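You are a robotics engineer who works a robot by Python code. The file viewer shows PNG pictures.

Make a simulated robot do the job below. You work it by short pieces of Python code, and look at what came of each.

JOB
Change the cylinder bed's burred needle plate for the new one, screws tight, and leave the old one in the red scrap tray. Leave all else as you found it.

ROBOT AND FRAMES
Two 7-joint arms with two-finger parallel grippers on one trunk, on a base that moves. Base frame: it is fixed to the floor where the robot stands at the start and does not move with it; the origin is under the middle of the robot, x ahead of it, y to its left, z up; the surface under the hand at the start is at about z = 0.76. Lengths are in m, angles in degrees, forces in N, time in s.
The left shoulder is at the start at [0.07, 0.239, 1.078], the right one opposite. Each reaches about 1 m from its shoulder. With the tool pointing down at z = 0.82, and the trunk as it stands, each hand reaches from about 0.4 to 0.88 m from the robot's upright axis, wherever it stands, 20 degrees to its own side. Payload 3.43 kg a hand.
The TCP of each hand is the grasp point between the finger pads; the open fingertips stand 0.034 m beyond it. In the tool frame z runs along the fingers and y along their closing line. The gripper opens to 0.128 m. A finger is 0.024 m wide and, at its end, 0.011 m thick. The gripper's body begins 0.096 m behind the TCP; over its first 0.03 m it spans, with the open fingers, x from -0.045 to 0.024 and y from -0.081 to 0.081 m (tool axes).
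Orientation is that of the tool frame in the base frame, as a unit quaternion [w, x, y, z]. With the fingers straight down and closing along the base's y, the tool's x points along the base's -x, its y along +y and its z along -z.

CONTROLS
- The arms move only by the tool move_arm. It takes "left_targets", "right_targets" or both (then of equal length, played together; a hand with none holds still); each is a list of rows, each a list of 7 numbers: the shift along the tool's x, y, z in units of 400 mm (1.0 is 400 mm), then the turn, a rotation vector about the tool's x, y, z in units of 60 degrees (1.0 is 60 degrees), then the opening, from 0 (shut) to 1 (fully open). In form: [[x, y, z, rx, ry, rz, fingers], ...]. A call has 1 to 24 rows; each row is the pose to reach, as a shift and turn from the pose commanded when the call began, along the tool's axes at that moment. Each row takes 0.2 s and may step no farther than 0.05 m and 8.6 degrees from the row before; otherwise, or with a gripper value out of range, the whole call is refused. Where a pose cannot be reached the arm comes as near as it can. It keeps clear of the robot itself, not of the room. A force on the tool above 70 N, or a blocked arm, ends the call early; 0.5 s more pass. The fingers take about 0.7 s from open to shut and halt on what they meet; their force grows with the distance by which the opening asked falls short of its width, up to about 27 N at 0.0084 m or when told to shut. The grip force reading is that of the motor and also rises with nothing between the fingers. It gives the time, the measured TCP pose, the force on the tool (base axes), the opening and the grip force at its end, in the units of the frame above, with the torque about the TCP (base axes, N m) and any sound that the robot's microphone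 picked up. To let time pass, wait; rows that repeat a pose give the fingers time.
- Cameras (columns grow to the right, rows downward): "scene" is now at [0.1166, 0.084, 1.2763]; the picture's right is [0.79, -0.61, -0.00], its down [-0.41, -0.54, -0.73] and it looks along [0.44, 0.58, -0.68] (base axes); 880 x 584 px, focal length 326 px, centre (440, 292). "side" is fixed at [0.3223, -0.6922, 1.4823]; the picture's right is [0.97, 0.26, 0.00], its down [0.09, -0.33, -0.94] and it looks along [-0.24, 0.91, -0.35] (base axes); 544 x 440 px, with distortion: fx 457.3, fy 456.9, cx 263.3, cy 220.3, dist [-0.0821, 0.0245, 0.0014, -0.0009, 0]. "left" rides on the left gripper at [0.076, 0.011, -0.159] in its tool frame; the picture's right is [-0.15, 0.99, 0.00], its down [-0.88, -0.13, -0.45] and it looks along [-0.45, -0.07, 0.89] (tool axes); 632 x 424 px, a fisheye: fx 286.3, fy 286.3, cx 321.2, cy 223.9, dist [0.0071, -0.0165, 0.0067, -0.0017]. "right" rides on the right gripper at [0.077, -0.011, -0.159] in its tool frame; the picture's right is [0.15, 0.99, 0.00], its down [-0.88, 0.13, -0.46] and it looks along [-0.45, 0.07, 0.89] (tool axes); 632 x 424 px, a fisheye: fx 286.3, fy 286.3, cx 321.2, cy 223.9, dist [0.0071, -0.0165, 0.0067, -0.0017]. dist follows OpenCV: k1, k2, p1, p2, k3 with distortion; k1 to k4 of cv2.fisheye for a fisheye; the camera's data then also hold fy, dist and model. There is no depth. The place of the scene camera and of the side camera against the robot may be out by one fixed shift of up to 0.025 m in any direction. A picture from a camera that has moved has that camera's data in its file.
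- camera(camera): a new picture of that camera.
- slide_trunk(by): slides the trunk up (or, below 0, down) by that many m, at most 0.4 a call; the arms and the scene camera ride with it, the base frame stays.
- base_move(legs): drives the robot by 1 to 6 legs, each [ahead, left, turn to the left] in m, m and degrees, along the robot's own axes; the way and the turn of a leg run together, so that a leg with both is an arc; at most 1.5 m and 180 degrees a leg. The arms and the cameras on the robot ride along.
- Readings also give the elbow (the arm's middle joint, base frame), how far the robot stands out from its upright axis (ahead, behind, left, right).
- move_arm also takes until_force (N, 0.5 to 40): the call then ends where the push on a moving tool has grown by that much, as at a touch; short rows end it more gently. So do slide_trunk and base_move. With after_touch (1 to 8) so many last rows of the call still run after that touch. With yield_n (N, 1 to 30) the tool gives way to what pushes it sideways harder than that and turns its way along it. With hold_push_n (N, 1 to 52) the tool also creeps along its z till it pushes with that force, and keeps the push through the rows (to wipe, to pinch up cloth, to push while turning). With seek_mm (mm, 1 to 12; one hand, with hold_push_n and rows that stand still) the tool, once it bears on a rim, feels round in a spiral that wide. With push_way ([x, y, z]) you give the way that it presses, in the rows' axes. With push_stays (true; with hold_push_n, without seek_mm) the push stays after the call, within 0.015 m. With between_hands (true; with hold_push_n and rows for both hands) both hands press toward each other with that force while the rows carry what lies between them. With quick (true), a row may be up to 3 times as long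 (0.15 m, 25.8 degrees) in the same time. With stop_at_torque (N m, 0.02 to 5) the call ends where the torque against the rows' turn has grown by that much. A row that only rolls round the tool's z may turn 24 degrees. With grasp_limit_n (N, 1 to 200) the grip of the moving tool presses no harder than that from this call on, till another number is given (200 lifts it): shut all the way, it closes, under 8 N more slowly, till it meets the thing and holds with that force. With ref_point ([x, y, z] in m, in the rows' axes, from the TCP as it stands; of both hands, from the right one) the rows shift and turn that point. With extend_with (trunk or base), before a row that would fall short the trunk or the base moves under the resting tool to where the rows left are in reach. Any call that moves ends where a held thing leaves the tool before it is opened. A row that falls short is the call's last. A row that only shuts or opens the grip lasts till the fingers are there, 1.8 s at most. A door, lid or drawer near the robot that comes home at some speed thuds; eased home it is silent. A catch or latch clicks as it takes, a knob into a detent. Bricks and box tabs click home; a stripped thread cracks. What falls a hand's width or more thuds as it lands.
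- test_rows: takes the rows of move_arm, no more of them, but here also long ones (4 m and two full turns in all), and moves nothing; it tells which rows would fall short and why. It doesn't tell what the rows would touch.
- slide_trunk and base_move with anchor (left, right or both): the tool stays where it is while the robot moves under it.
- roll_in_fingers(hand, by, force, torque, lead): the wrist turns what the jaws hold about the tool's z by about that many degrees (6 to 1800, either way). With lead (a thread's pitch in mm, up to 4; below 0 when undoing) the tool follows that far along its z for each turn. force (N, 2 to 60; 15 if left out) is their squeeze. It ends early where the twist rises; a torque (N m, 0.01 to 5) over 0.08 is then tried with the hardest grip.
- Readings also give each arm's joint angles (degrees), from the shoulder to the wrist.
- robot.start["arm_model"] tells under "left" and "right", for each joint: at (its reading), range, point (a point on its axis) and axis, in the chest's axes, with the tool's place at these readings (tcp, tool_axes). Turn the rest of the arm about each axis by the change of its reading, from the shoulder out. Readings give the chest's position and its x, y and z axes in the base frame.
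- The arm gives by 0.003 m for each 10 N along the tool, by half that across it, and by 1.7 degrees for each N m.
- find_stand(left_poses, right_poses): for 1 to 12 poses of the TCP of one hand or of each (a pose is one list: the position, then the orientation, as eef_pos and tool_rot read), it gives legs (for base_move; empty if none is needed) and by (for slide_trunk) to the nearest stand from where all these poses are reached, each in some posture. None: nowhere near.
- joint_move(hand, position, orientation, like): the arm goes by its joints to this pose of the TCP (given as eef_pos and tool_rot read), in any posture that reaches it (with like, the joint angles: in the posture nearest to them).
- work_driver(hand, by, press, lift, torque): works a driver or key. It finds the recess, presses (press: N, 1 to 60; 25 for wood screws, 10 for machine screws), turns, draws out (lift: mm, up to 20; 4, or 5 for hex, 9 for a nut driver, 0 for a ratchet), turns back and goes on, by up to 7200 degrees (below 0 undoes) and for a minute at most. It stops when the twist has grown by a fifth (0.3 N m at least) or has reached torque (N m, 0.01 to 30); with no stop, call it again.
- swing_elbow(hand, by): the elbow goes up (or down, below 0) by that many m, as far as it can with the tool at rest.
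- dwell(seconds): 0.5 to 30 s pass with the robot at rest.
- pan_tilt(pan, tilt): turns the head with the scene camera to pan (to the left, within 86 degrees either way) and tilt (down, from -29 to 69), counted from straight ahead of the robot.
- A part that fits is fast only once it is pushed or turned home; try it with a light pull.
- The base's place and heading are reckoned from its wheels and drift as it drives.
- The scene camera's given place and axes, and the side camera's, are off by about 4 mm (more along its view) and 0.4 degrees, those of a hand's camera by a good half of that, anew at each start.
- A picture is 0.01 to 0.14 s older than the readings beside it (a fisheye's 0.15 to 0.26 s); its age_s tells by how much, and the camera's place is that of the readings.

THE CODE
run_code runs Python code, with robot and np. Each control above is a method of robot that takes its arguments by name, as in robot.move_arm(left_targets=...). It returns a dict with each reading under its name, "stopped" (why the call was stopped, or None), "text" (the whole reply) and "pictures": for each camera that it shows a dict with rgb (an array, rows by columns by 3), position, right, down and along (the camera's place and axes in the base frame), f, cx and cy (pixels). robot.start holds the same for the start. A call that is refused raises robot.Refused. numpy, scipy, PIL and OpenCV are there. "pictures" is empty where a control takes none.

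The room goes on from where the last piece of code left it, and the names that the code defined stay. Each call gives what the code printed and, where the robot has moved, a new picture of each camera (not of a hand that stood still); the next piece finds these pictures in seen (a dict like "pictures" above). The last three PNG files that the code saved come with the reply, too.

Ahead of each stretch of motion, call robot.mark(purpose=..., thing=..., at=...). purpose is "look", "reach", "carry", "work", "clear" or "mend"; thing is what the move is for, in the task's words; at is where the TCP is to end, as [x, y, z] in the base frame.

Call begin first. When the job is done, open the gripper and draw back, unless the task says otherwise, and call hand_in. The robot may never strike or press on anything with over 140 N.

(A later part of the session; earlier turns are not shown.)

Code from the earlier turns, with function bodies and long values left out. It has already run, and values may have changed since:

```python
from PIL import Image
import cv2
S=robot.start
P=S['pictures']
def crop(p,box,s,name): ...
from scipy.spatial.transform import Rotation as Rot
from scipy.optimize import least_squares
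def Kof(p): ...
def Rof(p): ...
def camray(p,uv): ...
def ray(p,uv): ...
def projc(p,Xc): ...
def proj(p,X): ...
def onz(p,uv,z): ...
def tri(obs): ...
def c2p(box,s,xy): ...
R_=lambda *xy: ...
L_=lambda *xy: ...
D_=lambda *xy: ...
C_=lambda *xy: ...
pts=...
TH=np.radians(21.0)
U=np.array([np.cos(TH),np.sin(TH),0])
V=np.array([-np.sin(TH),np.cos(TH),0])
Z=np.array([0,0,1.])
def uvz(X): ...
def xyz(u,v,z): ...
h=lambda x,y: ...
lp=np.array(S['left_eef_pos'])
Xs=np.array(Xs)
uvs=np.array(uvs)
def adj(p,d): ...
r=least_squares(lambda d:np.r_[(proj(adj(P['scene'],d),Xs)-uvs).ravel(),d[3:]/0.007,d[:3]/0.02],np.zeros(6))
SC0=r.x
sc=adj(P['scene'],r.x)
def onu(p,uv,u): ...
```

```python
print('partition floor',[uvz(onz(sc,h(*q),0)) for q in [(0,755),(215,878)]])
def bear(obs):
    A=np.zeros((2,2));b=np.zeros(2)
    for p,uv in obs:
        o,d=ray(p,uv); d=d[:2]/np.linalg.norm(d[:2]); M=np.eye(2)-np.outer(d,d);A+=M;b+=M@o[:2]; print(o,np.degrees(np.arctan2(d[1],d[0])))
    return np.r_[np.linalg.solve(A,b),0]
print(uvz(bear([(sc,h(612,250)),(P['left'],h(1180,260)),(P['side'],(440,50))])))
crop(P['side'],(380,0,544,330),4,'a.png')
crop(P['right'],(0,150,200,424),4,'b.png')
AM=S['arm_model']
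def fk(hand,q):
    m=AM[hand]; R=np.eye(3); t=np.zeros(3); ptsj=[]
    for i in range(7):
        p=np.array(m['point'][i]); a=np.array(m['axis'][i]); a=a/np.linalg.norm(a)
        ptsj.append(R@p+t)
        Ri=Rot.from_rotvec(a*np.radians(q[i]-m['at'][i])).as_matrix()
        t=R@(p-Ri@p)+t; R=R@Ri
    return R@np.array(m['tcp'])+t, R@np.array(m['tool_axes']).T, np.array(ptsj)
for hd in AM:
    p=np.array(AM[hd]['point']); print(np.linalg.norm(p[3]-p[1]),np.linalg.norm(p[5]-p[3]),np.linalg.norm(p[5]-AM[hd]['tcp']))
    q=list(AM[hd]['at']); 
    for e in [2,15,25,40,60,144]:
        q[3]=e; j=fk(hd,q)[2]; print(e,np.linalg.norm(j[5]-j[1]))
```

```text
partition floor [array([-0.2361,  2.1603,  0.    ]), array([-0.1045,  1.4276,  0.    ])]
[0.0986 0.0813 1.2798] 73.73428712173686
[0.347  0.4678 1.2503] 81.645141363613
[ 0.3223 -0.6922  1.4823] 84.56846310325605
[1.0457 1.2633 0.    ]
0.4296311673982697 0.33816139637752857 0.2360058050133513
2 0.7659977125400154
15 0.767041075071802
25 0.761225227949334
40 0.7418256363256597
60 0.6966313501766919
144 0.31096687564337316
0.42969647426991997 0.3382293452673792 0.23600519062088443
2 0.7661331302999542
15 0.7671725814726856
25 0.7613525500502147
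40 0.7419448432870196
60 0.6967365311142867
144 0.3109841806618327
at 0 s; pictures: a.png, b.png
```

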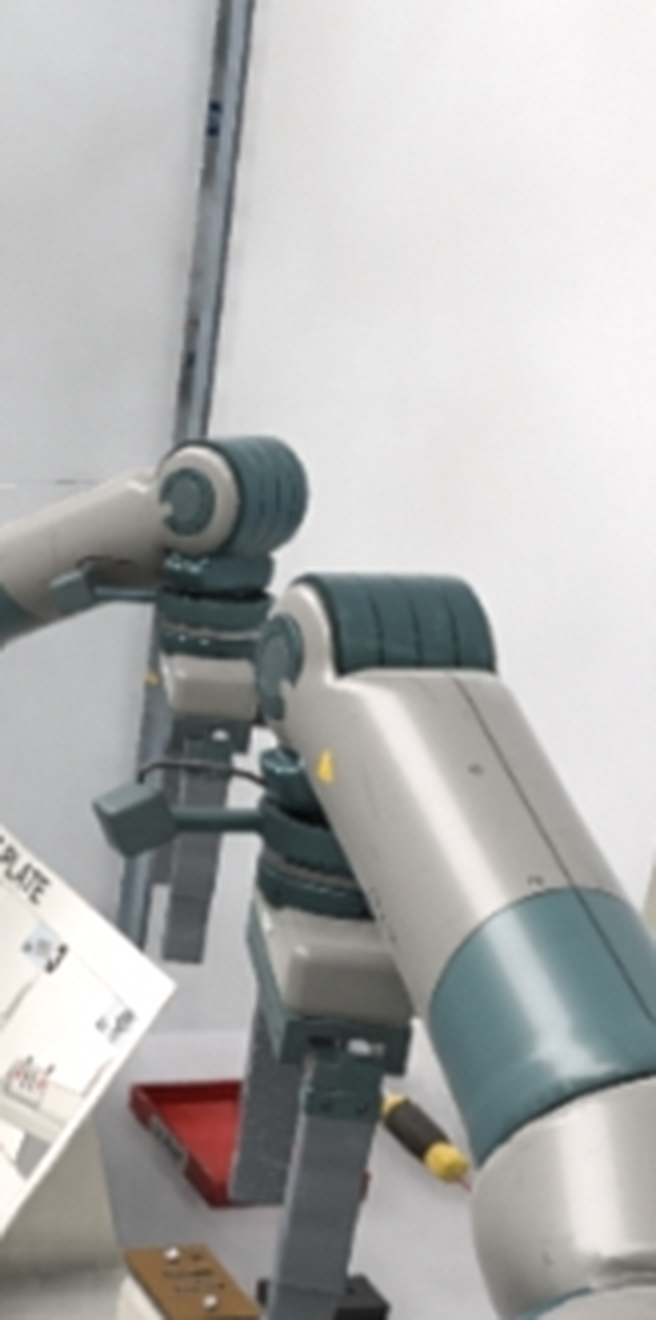

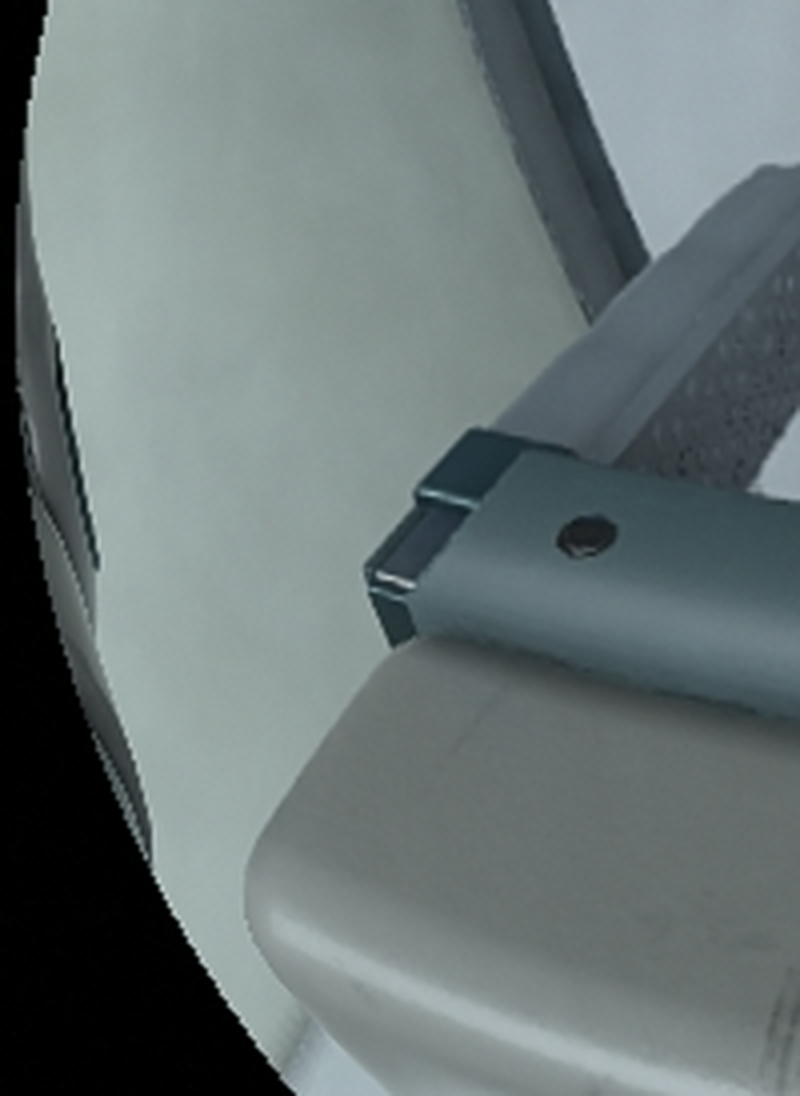

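```python
robot.mark(purpose="reach",thing="screwdriver",at=[0.69,0.72,0.80])
r=robot.slide_trunk(by=0.22); print(r['stopped'])
r=robot.base_move(legs=[[0.02,0.19,0]]); print(r['text']); ST=r
```

```text
None
time: 6.0
left_eef_pos: [0.4427, 0.6432, 1.3099]
left_tool_rot: [-0.001, 0.0, 1.0, 0.0]
left_force: [0.7, -0.9, -0.2]
left_wrist_torque: [0.03, 0.02, 0.02]
left_width: 0.1282
left_grip_force: 0.1
left_joint angles: [130.3, 74.0, -95.6, 113.6, 114.8, -115.3, 44.6]
left_elbow: [0.2042, 0.8307, 1.3926]
right_eef_pos: [0.4609, 0.2221, 1.3072]
right_tool_rot: [0.0, 0.001, 1.0, -0.001]
right_force: [-0.4, 0.2, 0.3]
right_wrist_torque: [0.03, 0.01, -0.01]
right_width: 0.1277
right_grip_force: 0.1
right_joint angles: [100.4, 7.2, -61.2, 105.9, -70.2, 115.2, -74.2]
right_elbow: [0.5057, -0.079, 1.3918]
trunk travel left (down, up): [-0.778, 0.162]
robot x, y, heading: [0.0185, 0.187, -0.2]
stands out: [0.566, 0.299, 0.719, 0.338]
chest position: [0.0233, 0.1892, 1.2975]
chest axes: [[1.0, -0.001, -0.0034], [0.001, 1.0, -0.0012], [0.0034, 0.0012, 1.0]]
head pan, tilt: [52.6, 42.6]
at 6 s; pictures: scene, right, left, side
```

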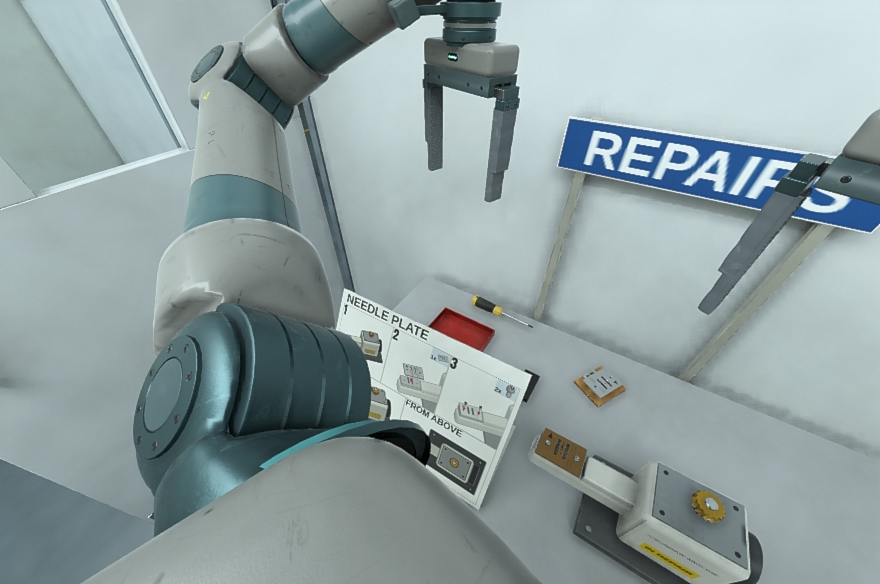

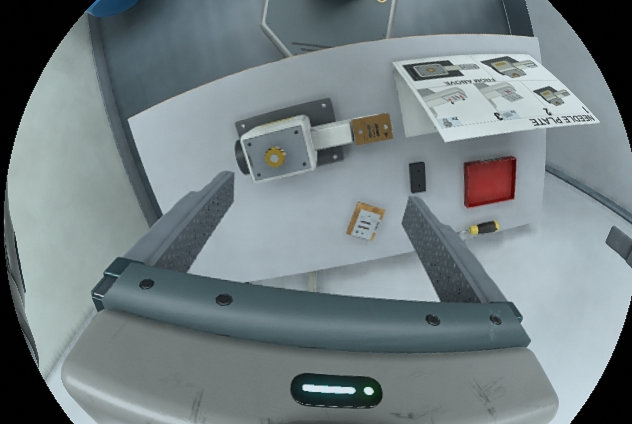

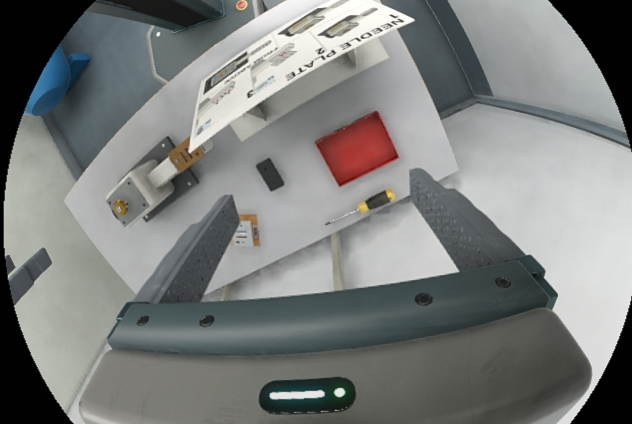

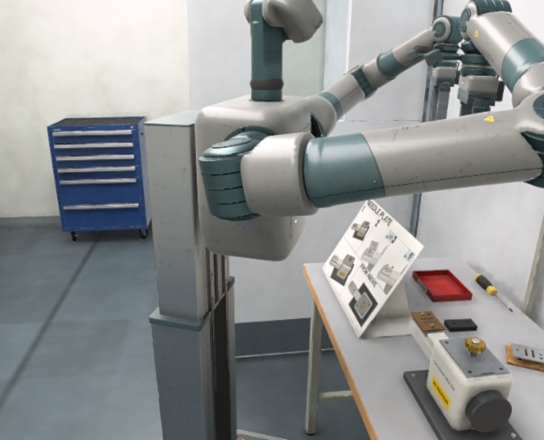

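```python
P1=dict(seen)
from PIL import ImageDraw
def view(p,c,half,s=None,name=None,marks=None,grid=10,lines=None):
    if np.isscalar(half): half=(half,half)
    x0,y0=int(round(c[0]-half[0])),int(round(c[1]-half[1])); w,hh=2*half[0],2*half[1]
    s=s or max(1,int(900/max(w,hh)))
    rgb=p['rgb'] if p['rgb'].dtype==np.uint8 else np.clip(p['rgb'],0,255).astype(np.uint8)
    im=Image.fromarray(rgb).crop((x0,y0,x0+w,y0+hh)).resize((w*s,hh*s),Image.BICUBIC)
    d=ImageDraw.Draw(im); f=lambda x,y:((x-x0+.5)*s-.5,(y-y0+.5)*s-.5)
    if grid:
        for x in range((x0//grid+1)*grid,x0+w,grid): X=f(x,0)[0]; d.line([X,0,X,8],fill=(255,0,255)); d.text((X+2,8),str(x),fill=(255,0,255))
        for y in range((y0//grid+1)*grid,y0+hh,grid): Y=f(0,y)[1]; d.line([0,Y,8,Y],fill=(255,0,255)); d.text((10,Y-5),str(y),fill=(255,0,255))
    if marks is not None:
        for m in np.atleast_2d(marks):
            X,Y=f(*m); d.line([X-4,Y,X+4,Y],fill=(255,0,0)); d.line([X,Y-4,X,Y+4],fill=(255,0,0))
    if lines is not None:
        for ln in lines: d.line([f(*m) for m in ln],fill=(0,255,0))
    if name: im.save(name); print(name,'origin',x0,y0,'scale',s)
    return im
def montage(ims,name,cols=2):
    w=max(i.width for i in ims); hh=max(i.height for i in ims); rows=-(-len(ims)//cols)
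    M=Image.new('RGB',(w*cols,hh*rows))
    for i,im in enumerate(ims): M.paste(im,((i%cols)*w,(i//cols)*hh))
    M.save(name)
montage([view(P1['left'],(360,207),(45,30),8),view(P1['right'],(475,230),(45,30),8),view(P1['scene'],(503,311),(45,30),8),view(P1['side'],(497,295),(45,30),8)],'a.png')
view(P1['side'],(474,340),(70,45),9,'b.png')
```

```text
b.png origin 404 295 scale 9
at 6 s; pictures: a.png, b.png
```

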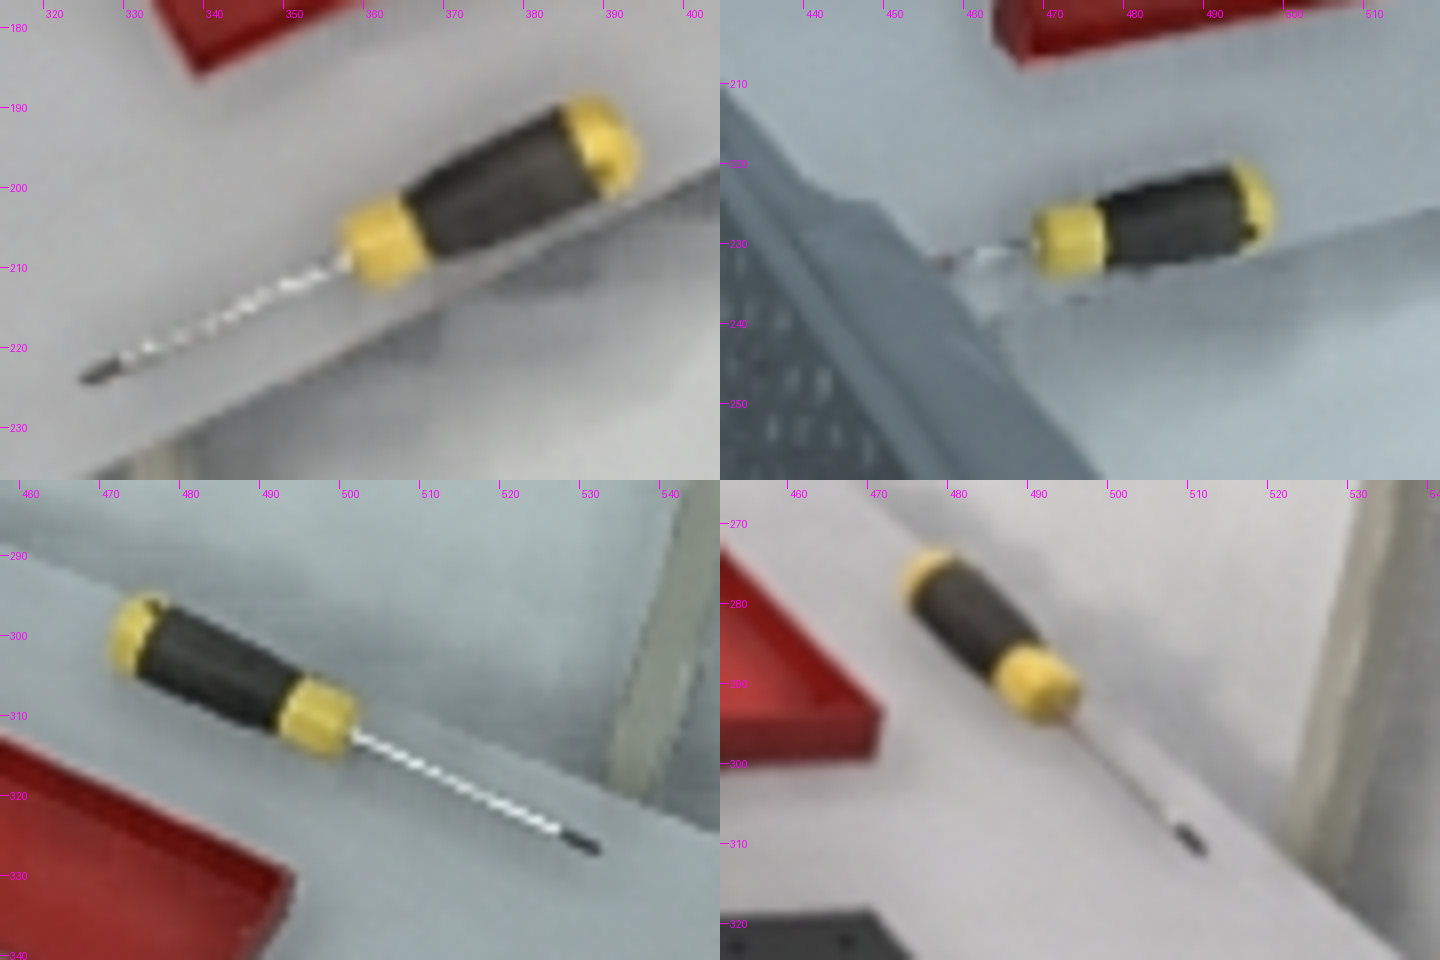

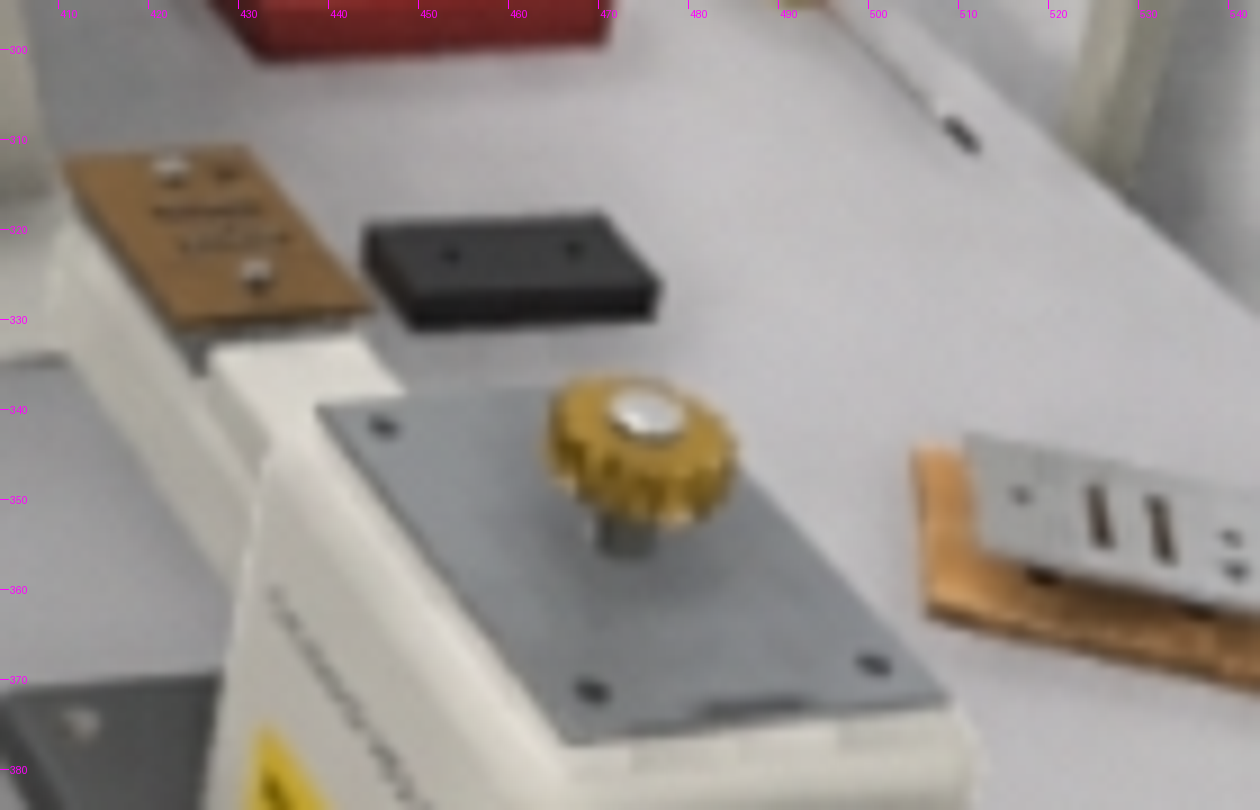

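```python
sc1=adj(P1['scene'],SC0)
tip=tri([(P1['left'],(324.5,224.2)),(sc1,(532.7,327))]); print(uvz(tip[0]),tip[1])
fr=tri([(P1['left'],(357.5,209.3)),(sc1,(501.5,312.5)),(P1['right'],(469,230.4))]); print(uvz(fr[0]),fr[1])
bt=tri([(P1['left'],(393.5,192.8)),(sc1,(471.8,298.3)),(P1['right'],(498.3,225))]); print(uvz(bt[0]),bt[1])
print(uvz(onz(P1['left'],[(378,192.7),(383.5,204.8),(366.3,205.3),(387,195.7),(360.5,202),(364.7,212)],0.775)))
print('wall',uvz(onz(P1['left'],[(476,102),(447,119)],0)))
def Rq(q): return Rot.from_quat([q[1],q[2],q[3],q[0]]).as_matrix()
def qR(R): q=Rot.from_matrix(R).as_quat(); return [float(q[3]),float(q[0]),float(q[1]),float(q[2])]
def down(hd):  # tool down, x heading hd (deg, relative to U)
    a=np.radians(hd); x=np.cos(a)*U+np.sin(a)*V; z=-Z; return np.c_[x,np.cross(z,x),z]
def chest(st): return np.array(st['chest position']),np.array(st['chest axes']).T
def ik(hand,p,R,q0,st=None,w=0.0003):
    c,C=chest(st or ST); lo,hi=np.array(AM[hand]['range']).T; q0=np.clip(q0,lo+.5,hi-.5)
    def f(q):
        t,Rr,_=fk(hand,q); return np.r_[(c+C@t-p)*10,Rot.from_matrix(R.T@C@Rr).as_rotvec()*3,(q-q0)*w]
    s=least_squares(f,q0,bounds=(lo,hi)); return s.x,np.linalg.norm(s.fun[:6]),c+fk(hand,s.x)[2]@C.T
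def sim(hand,way,q0,n=8):
    q=np.array(q0,float)
    for (p0,R0),(p1,R1) in zip(way[:-1],way[1:]):
        rv=Rot.from_matrix(R0.T@R1).as_rotvec(); em=0
        for t in np.linspace(0,1,n+1)[1:]:
            q,e,J=ik(hand,p0+(p1-p0)*t,R0@Rot.from_rotvec(rv*t).as_matrix(),q); em=max(em,e)
        print(hand,uvz(p1),'q',np.round(q),'err %.3f'%em,'elbow',uvz(J[3]),'turn',round(np.degrees(np.linalg.norm(rv))))
    return q
def pose(hand,st=None): st=st or ST; return np.array(st[hand+'_eef_pos']),Rq(st[hand+'_tool_rot'])
def horiz(hd,xs):
    a=np.radians(hd); z=np.cos(a)*U+np.sin(a)*V; x=xs*Z; return np.c_[x,np.cross(z,x),z]
for hd,xs in [(90,1),(270,-1)]:
  for zh in [-60,-90]:
    print('case',hd,zh)
    sim('left',[pose('left'),(xyz(.86,.45,.95),down(hd)),(xyz(.9,.44,.8),down(hd)),(xyz(.75,.42,1.1),down(hd)),(xyz(.72,.35,1.15),down(hd+(60 if hd==90 else 40))),(xyz(.6,.1,1.15),horiz(zh,xs))],ST['left_joint angles'])
```

```text
[0.8922 0.3106 0.7682] [array([ 0.2, -0.5]), array([ 0.4, -0.2])]
[0.8951 0.4112 0.7737] [array([ 0.5, -0.3]), array([ 0.9, -0.5]), array([-0.1, -0.8])]
[0.8977 0.5166 0.7784] [array([ 0.4, -0.1]), array([ 0.6, -0.4]), array([-0.1, -0.7])]
[[0.8785 0.4787 0.775 ]
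 [0.9173 0.4773 0.775 ]
 [0.8958 0.4356 0.775 ]
 [0.898  0.4966 0.775 ]
 [0.8797 0.4262 0.775 ]
 [0.9114 0.4233 0.775 ]]
wall [[0.9949 1.2134 0.    ]
 [1.0118 1.0056 0.    ]]
case 90 -60
left [0.86 0.45 0.95] q [  90.   61. -109.   78.   94.  -72.  -53.] err 0.000 elbow [0.5849 0.6175 1.2896] turn 69
left [0.9  0.44 0.8 ] q [  74.   47. -108.   52.  100.  -60.  -65.] err 0.000 elbow [0.6199 0.5341 1.2007] turn 0
left [0.75 0.42 1.1 ] q [ 106.   71. -104.  106.   95.  -89.  -35.] err 0.000 elbow [0.5303 0.6773 1.3362] turn 0
left [0.72 0.35 1.15] q [ 111.   65. -103.  111.  100.  -92.   36.] err 0.000 elbow [0.5559 0.6452 1.3666] turn 60
left [0.6  0.1  1.15] q [ 60.  62. -91. 144. 143.  43.  98.] err 0.151 elbow [0.5511 0.6352 1.1832] turn 159
case 90 -90
left [0.86 0.45 0.95] q [  90.   61. -109.   78.   94.  -72.  -53.] err 0.000 elbow [0.5849 0.6175 1.2896] turn 69
left [0.9  0.44 0.8 ] q [  74.   47. -108.   52.  100.  -60.  -65.] err 0.000 elbow [0.6199 0.5341 1.2007] turn 0
left [0.75 0.42 1.1 ] q [ 106.   71. -104.  106.   95.  -89.  -35.] err 0.000 elbow [0.5303 0.6773 1.3362] turn 0
left [0.72 0.35 1.15] q [ 111.   65. -103.  111.  100.  -92.   36.] err 0.000 elbow [0.5559 0.6452 1.3666] turn 60
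left [0.6  0.1  1.15] q [ 46.  66. -64. 130. 164.  -9.  83.] err 0.000 elbow [0.5181 0.6636 1.1685] turn 139
case 270 -60
left [0.86 0.45 0.95] q [  93.   61. -113.   78.   96.  -70.  127.] err 0.000 elbow [0.5868 0.615  1.298 ] turn 111
left [0.9  0.44 0.8 ] q [  75.   47. -111.   52.  103.  -58.  115.] err 0.000 elbow [0.6224 0.5315 1.2061] turn 0
left [0.75 0.42 1.1 ] q [ 109.   71. -109.  106.   96.  -88.  145.] err 0.000 elbow [0.5298 0.6766 1.3445] turn 0
left [0.72 0.35 1.15] q [ 138.   54. -147.  101.  121.  -73.  172.] err 0.573 elbow [0.5419 0.6067 1.481 ] turn 40
left [0.6  0.1  1.15] q [ -5.  -8. -28. 144. 164.  51. 172.] err 2.431 elbow [0.2031 0.2986 0.875 ] turn 173
case 270 -90
left [0.86 0.45 0.95] q [  93.   61. -113.   78.   96.  -70.  127.] err 0.000 elbow [0.5868 0.615  1.298 ] turn 111
left [0.9  0.44 0.8 ] q [  75.   47. -111.   52.  103.  -58.  115.] err 0.000 elbow [0.6224 0.5315 1.2061] turn 0
left [0.75 0.42 1.1 ] q [ 109.   71. -109.  106.   96.  -88.  145.] err 0.000 elbow [0.5298 0.6766 1.3445] turn 0
left [0.72 0.35 1.15] q [ 138.   54. -147.  101.  121.  -73.  172.] err 0.573 elbow [0.5419 0.6067 1.481 ] turn 40
left [0.6  0.1  1.15] q [ -6.   4. -38. 144. 164.  43. 172.] err 3.143 elbow [0.2201 0.3862 0.8692] turn 152
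at 6 s; pictures: none, as the robot has not moved
```

```python
from scipy.spatial.transform import Slerp
from scipy.ndimage import gaussian_filter1d
OPEN={'left':1.0,'right':1.0}
def dense(way,blend):
    # way: list of (p,R,g); same number of samples a segment, corners rounded
    N=60; ts=np.linspace(0,len(way)-1,N*(len(way)-1)+1); k=np.arange(len(way))
    p=np.array([np.interp(ts,k,[w[0][i] for w in way]) for i in range(3)]).T
    q=Slerp(k,Rot.from_matrix(np.array([w[1] for w in way])))(ts).as_quat()
    for i in range(1,len(q)):
        if q[i]@q[i-1]<0: q[i]*=-1
    g=np.interp(ts,k,[w[2] for w in way]); A=np.c_[p,q,g]
    for j in range(1,len(way)-1):
        la=np.linalg.norm(way[j][0]-way[j-1][0])+1e-6; lb=np.linalg.norm(way[j+1][0]-way[j][0])+1e-6
        na=int(N*min(.49,blend/la)); nb=int(N*min(.49,blend/lb))
        if na<1 or nb<1: continue
        a,b,c=A[j*N-na].copy(),A[j*N].copy(),A[j*N+nb].copy(); t=np.linspace(0,1,na+nb+1)[:,None]
        A[j*N-na:j*N+nb+1]=(1-t)**2*a+2*t*(1-t)*b+t*t*c
    return A
def plan(left=None,right=None,step=0.04,ang=7.5,blend=0.05,nmin=2,base=None):
    D={};B={}
    for hd,w in (('left',left),('right',right)):
        if w is None: continue
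        B[hd]=(base or {}).get(hd) or pose(hd); g=OPEN[hd]; way=[(*B[hd],g)]
        for x in w:
            g=x[2] if len(x)>2 else g; way.append((np.array(x[0],float),x[1],g))
        D[hd]=dense(way,blend)
    def cost(A):
        r=Rot.from_quat(A[:,3:7]); return np.maximum(np.linalg.norm(np.diff(A[:,:3],axis=0),axis=1)/step,np.degrees((r[:-1].inv()*r[1:]).magnitude())/ang)+1e-7
    Cs={k:np.r_[0,np.cumsum(cost(A))] for k,A in D.items()}; tot=max(c[-1] for c in Cs.values())
    n=nmin
    while True:
        i=np.arange(n); w=np.minimum(1,np.minimum((i+1)/2.2,(n-i)/2.5))
        if w.sum()>=tot: break
        n+=1
    s=np.cumsum(w)/w.sum(); out={}
    for k,A in D.items():
        X=np.array([np.interp(s*Cs[k][-1],Cs[k],A[:,j]) for j in range(8)]).T
        out[k]=[(x[:3],Rot.from_quat(x[3:7]).as_matrix(),float(np.clip(x[7],0,1))) for x in X]
    return out,B
def rel(b,ps): return [[*map(float,b[1].T@(p-b[0])/0.4),*map(float,np.degrees(Rot.from_matrix(b[1].T@R).as_rotvec())/60),g] for p,R,g in ps]
def status(hands=('left','right')):
    for hd in hands:
        p,R=pose(hd); print(hd,'uvz',uvz(p),'z',uvz(R[:,2]),'xhead %.1f'%np.degrees(np.arctan2(R[:,0]@V,R[:,0]@U)),'w',ST[hd+'_width'],'gf',ST[hd+'_grip_force'],'F',uvz(ST[hd+'_force']).round(1),'T',ST[hd+'_wrist_torque'],'\n   q',ST[hd+'_joint angles'],'elbow',uvz(ST[hd+'_elbow']))
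    print('t',ST['time'],'stopped',ST['stopped'],'chest',ST['chest position'])
    known=('time','left_','right_','trunk travel','robot x','stands out','chest','head pan')
    for l in ST['text'].splitlines():
        if not l.startswith(known): print('>>',l)
def go(left=None,right=None,step=0.04,ang=7.5,blend=0.05,nmin=2,test=False,tail=None,quiet=False,base=None,**kw):
    global ST
    out,B=plan(left,right,step,ang,blend,nmin,base)
    if tail:
        m=len(next(iter(tail.values())))
        for k in out:
            last=out[k][-1]; out[k]+=[(last[0],last[1],g) for g in tail.get(k,[last[2]]*m)]
    n=len(next(iter(out.values())))
    if test:
        idx=np.unique(np.linspace(0,n-1,min(n,24)).round().astype(int))
        print(n,'rows;',robot.test_rows(**{k+'_targets':rel(B[k],[out[k][i] for i in idx]) for k in out})['text']); return out
    parts=np.array_split(np.arange(n),-(-n//24))
    for part in parts:
        ST=robot.move_arm(**{k+'_targets':rel(B[k],[out[k][i] for i in part]) for k in out},**kw)
        for k in out: B[k]=out[k][part[-1]][:2]; OPEN[k]=out[k][part[-1]][2]
        if ST['stopped']: break
    if not quiet: status(tuple(out))
    return ST
def rot(axis,deg): return Rot.from_rotvec(np.array(axis)*np.radians(deg)).as_matrix()
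Rpick=rot(V,-6)@down(88.5); print(uvz(Rpick[:,2]))
pg=xyz(.8955,.428,.7745)-0.024*Rpick[:,2]
_=go(left=[(xyz(.80,.44,1.10),rot(V,-4)@down(105),0.7),(pg-0.09*Rpick[:,2],Rpick,0.5)],blend=.1,test=True)
view(P1['left'],(480,110),(60,40),9,'a.png')
```

```text
[ 0.1045  0.     -0.9945]
15 rows; every row is in reach
a.png origin 420 70 scale 9
at 6 s; pictures: scene, side, a.png
```

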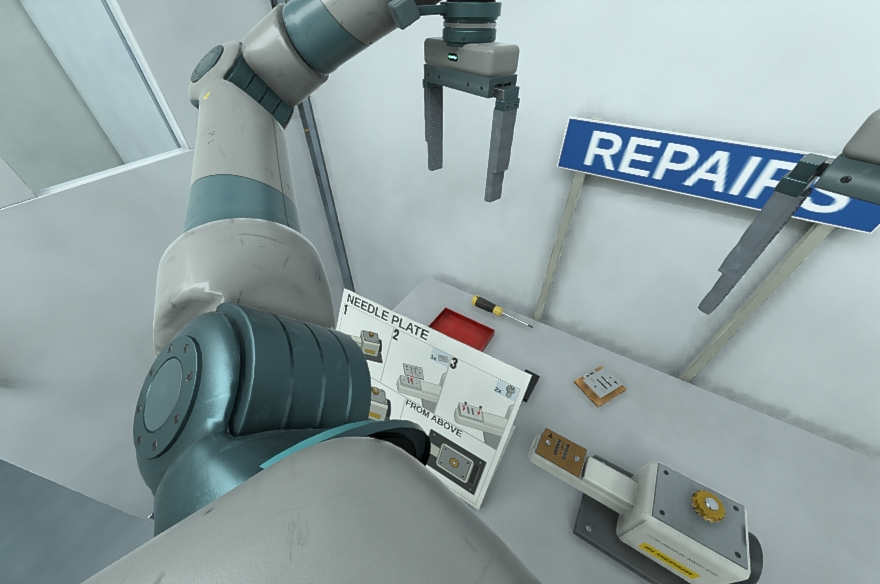

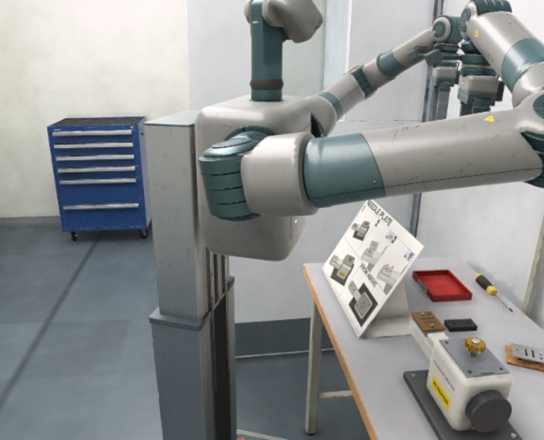

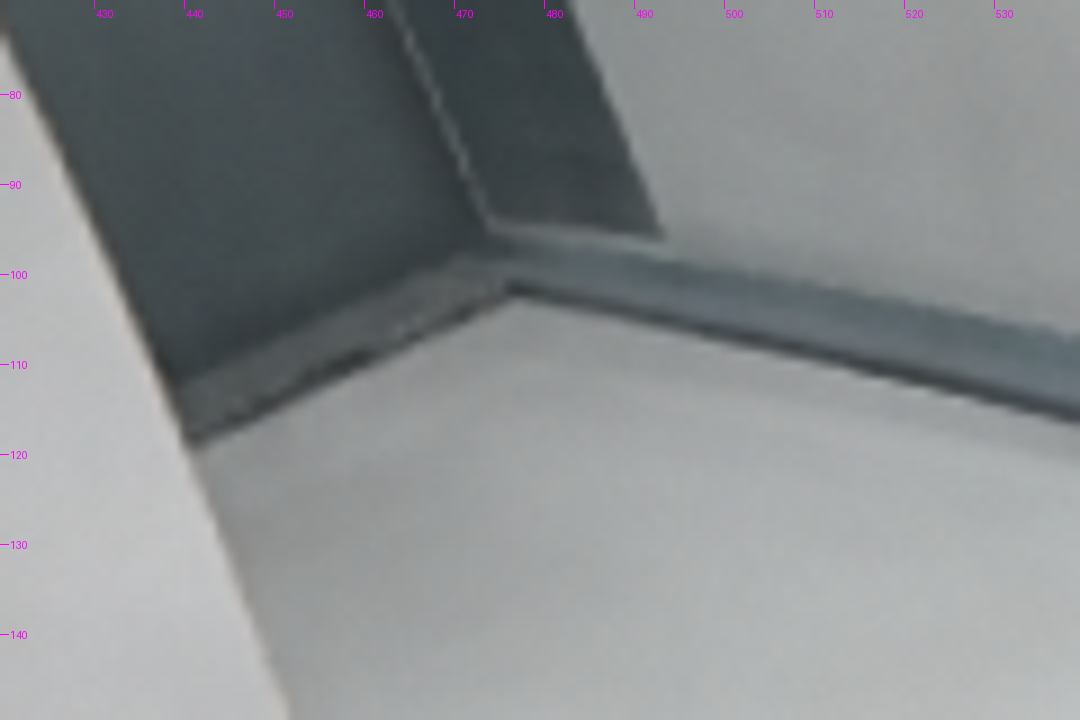

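```python
print(uvz(onz(P1['left'],[(439,112),(470,98),(441,119),(476,102)],0)))
p,R=pose('left')
def box(p,R,xs,ys,zs):
    L=[]
    for z in zs: L.append(np.array([p+R@[x,y,z] for x,y in [(xs[0],ys[0]),(xs[0],ys[1]),(xs[1],ys[1]),(xs[1],ys[0]),(xs[0],ys[0])]]))
    return L
view(sc1,(470,105),(80,105),5,'a.png',lines=[proj(sc1,l) for l in box(p,R,(-.024,.024),(-.081,.081),(-.096,-.126,-.155))+box(p,R,(-.012,.012),(.064,.075),(.034,))+box(p,R,(-.012,.012),(-.064,-.075),(.034,))])
```

```text
[[0.9577 0.9775 0.    ]
 [0.9601 1.186  0.    ]
 [0.9973 0.9726 0.    ]
 [0.9949 1.2134 0.    ]]
a.png origin 390 0 scale 5
at 6 s; pictures: a.png
```

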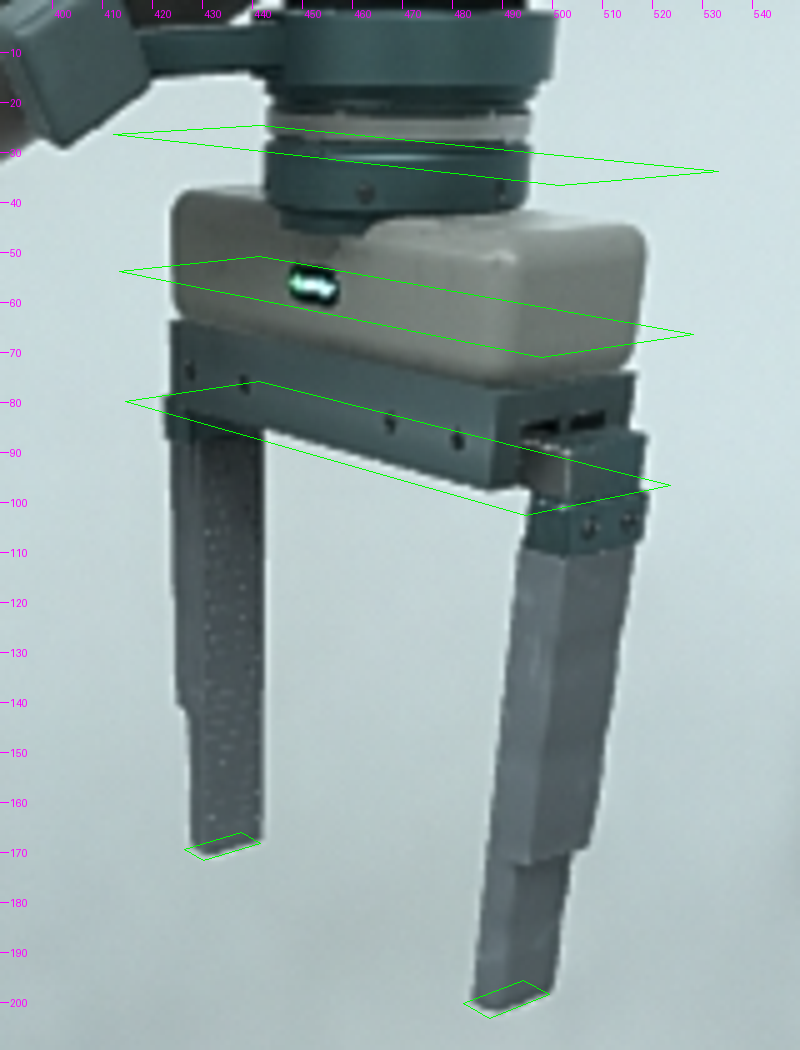

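```python
Rpick=rot(V,-7)@down(88.5)
pg=xyz(.8955,.428,.7745)-0.026*Rpick[:,2]
robot.mark(purpose="reach",thing="screwdriver",at=pg.tolist())
_=go(left=[(xyz(.81,.44,1.10),rot(V,-4)@down(110),0.7),(pg-0.07*Rpick[:,2],Rpick,0.42)],blend=.1)
```

```text
left uvz [0.8847 0.4282 0.8705] z [ 0.1251 -0.0007 -0.9921] xhead 88.3 w 0.0525 gf 0.1 F [-0.3  0.   0.3] T [0.01, -0.03, 0.02] 
   q [82.8, 57.6, -109.3, 76.5, 86.6, -58.9, -48.9] elbow [0.5956 0.5993 1.2561]
t 10.7 stopped None chest [0.0252, 0.1904, 1.2965]
>> left joints allow a turn about the tool's z of: [120.0, -220.0]
at 11 s; pictures: scene, left, side
```

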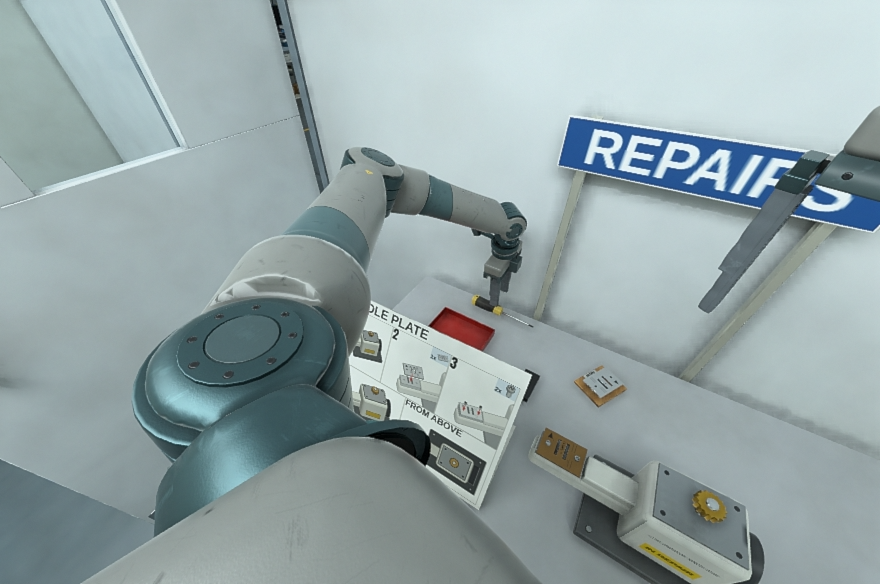

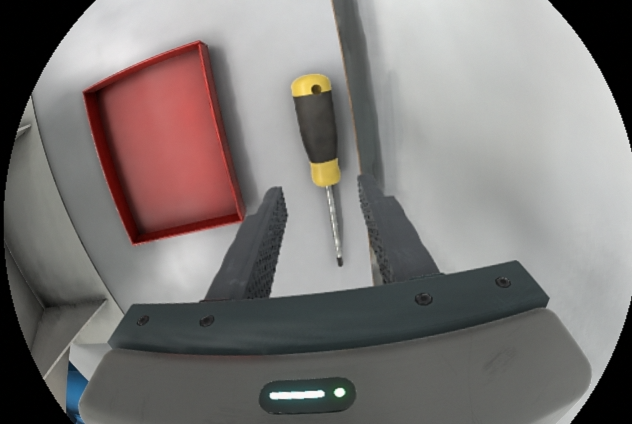

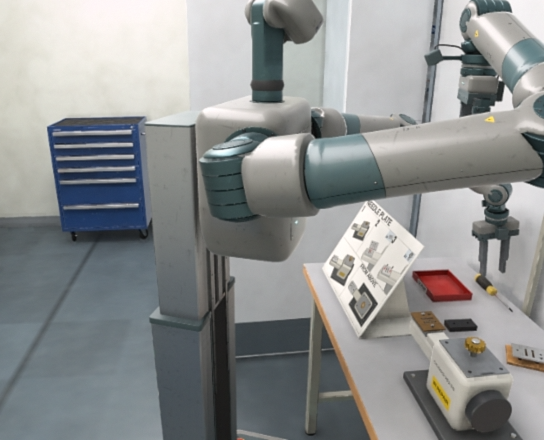

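```python
P2=dict(seen); ST2=ST
p,R=pose('left'); w=ST['left_width']/2
fl=box(p,R,(-.012,.012),(w,w+.011),(.034,))+box(p,R,(-.012,.012),(-w,-w-.011),(.034,))
view(P2['left'],(325,170),(75,105),5,'a.png',lines=[proj(P2['left'],l) for l in fl],marks=proj(P2['left'],[tip[0],fr[0],bt[0]]))
view(P2['left'],(325,190),(65,30),10,'b.png')
montage([view(P1['left'],(228,205),(20,20),12),view(P1['left'],(420,180),(20,20),12),view(P1['right'],(225,183),(20,20),12),view(P1['right'],(412,207),(20,20),12)],'c.png')
```

```text
a.png origin 250 65 scale 5
b.png origin 260 160 scale 10
at 11 s; pictures: a.png, b.png, c.png
```

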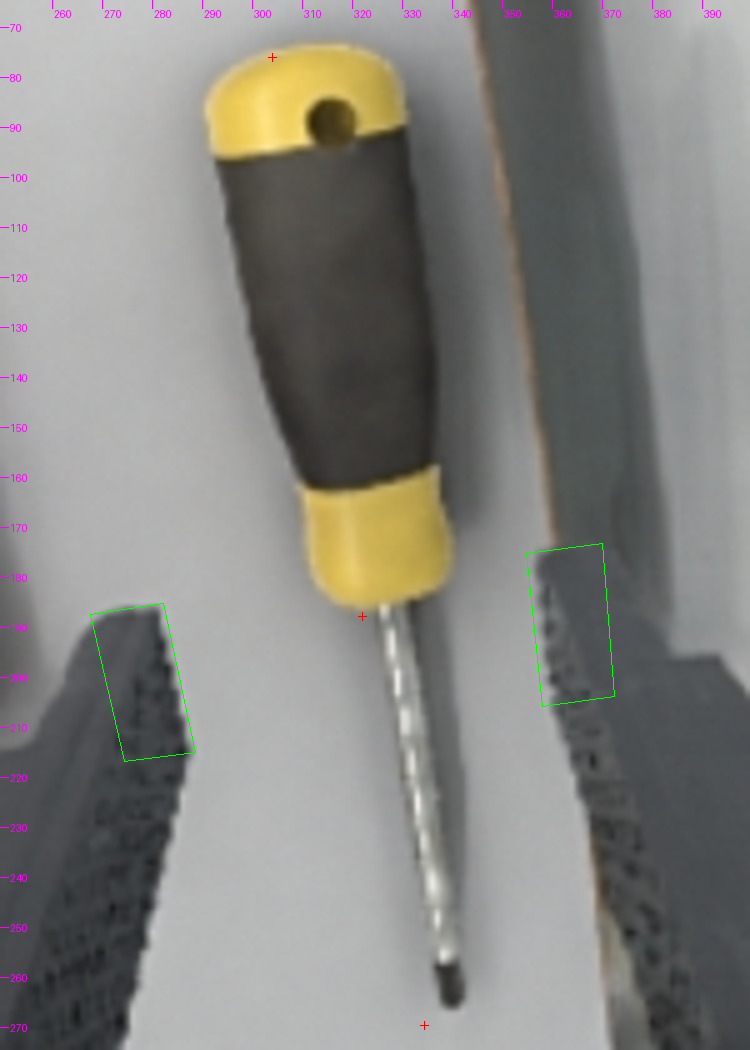

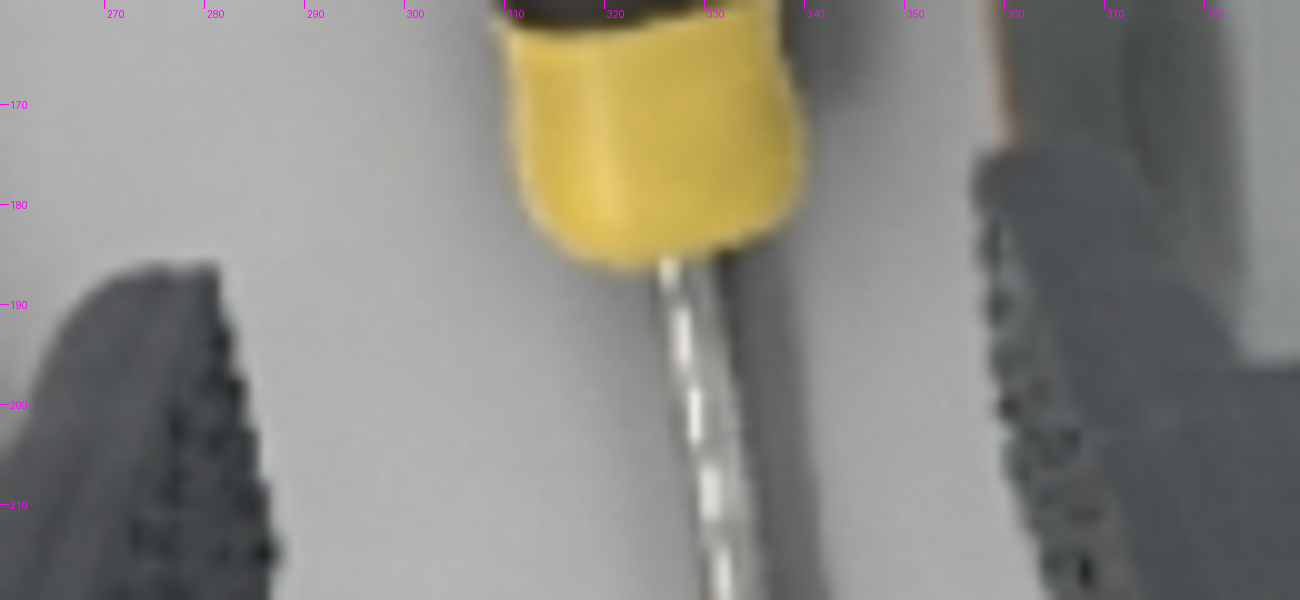

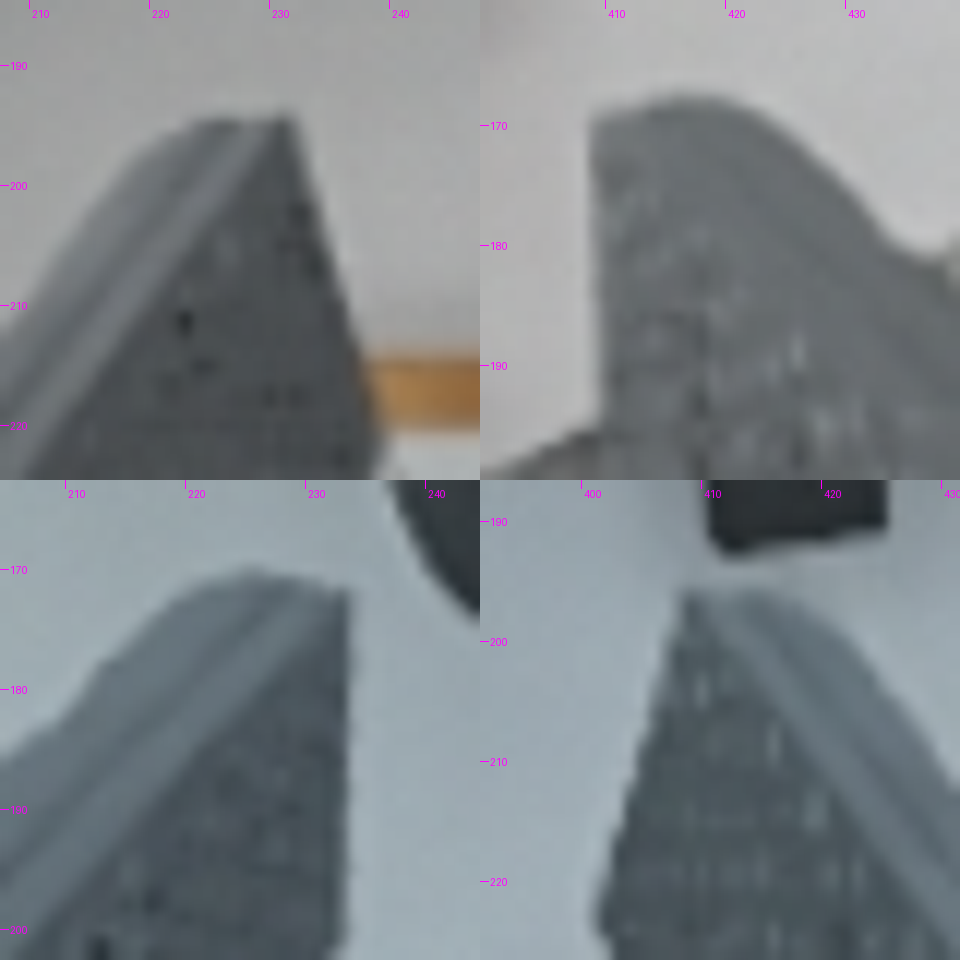

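```python
for z in (0.772,0.777):
    print(z); print(uvz(onz(P2['left'],[(292.5,96),(331,89.5),(299,127),(336,121),(309.5,161),(337.5,157),(311.5,178),(340,174),(328.5,186),(340,266.3),(309,74)],z)))
for o in [[(P2['left'],(340,266.3)),(P1['left'],(324.5,224.2))],[(P2['left'],(340,266.3)),(P1['left'],(324.5,224.2)),(sc1,(532.7,327))],[(P2['left'],(315.8,89)),(P1['left'],(390.3,197.3)),(sc1,(476.8,296.2)),(P1['right'],(495.8,228.5))]]:
    X,e=tri(o); print(uvz(X),e)
```

```text
0.772
[[0.8848 0.5011 0.772 ]
 [0.9193 0.5007 0.772 ]
 [0.885  0.4723 0.772 ]
 [0.9189 0.4714 0.772 ]
 [0.8883 0.4392 0.772 ]
 [0.9147 0.4376 0.772 ]
 [0.887  0.4225 0.772 ]
 [0.9145 0.4207 0.772 ]
 [0.9016 0.4111 0.772 ]
 [0.8988 0.3162 0.772 ]
 [0.9027 0.5179 0.772 ]]
0.777
[[0.8847 0.5012 0.777 ]
 [0.9185 0.5007 0.777 ]
 [0.8849 0.4729 0.777 ]
 [0.9181 0.472  0.777 ]
 [0.8881 0.4404 0.777 ]
 [0.914  0.4389 0.777 ]
 [0.8869 0.4241 0.777 ]
 [0.9138 0.4223 0.777 ]
 [0.9011 0.4129 0.777 ]
 [0.8984 0.3198 0.777 ]
 [0.9022 0.5177 0.777 ]]
[0.8993 0.306  0.7568] [array([-0.7, -0.4]), array([-0. ,  0.4])]
[0.8974 0.31   0.7623] [array([-1.9, -0.1]), array([0.9, 0.1]), array([0.9, 0.1])]
[0.9035 0.5032 0.7869] [array([-1.1,  0.5]), array([0.7, 0.7]), array([0.4, 0.2]), array([ 0.1, -0.5])]
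at 11 s; pictures: none, as the robot has not moved
```

```python
Rpick=rot(V,-7)@down(89)
pg=xyz(.9007,.429,.7745)-0.0265*Rpick[:,2]
robot.mark(purpose="reach",thing="screwdriver",at=pg.tolist())
_=go(left=[(pg,Rpick,0.34)],step=0.025,tail={'left':[0.34,0.0]})
PICK=pose('left')
```

```text
left uvz [0.8969 0.4277 0.8016] z [ 0.1162 -0.0011 -0.9932] xhead 89.0 w 0.0273 gf 27.3 F [ 0.  -0.2  0. ] T [-0.01, -0.03, 0.0] 
   q [75.1, 51.9, -108.8, 65.2, 89.7, -52.8, -53.7] elbow [0.6077 0.5631 1.2141]
t 13.2 stopped None chest [0.0245, 0.1892, 1.2976]
>> left joints allow a turn about the tool's z of: [110.0, -220.0]
at 13 s; pictures: scene, left, side
```

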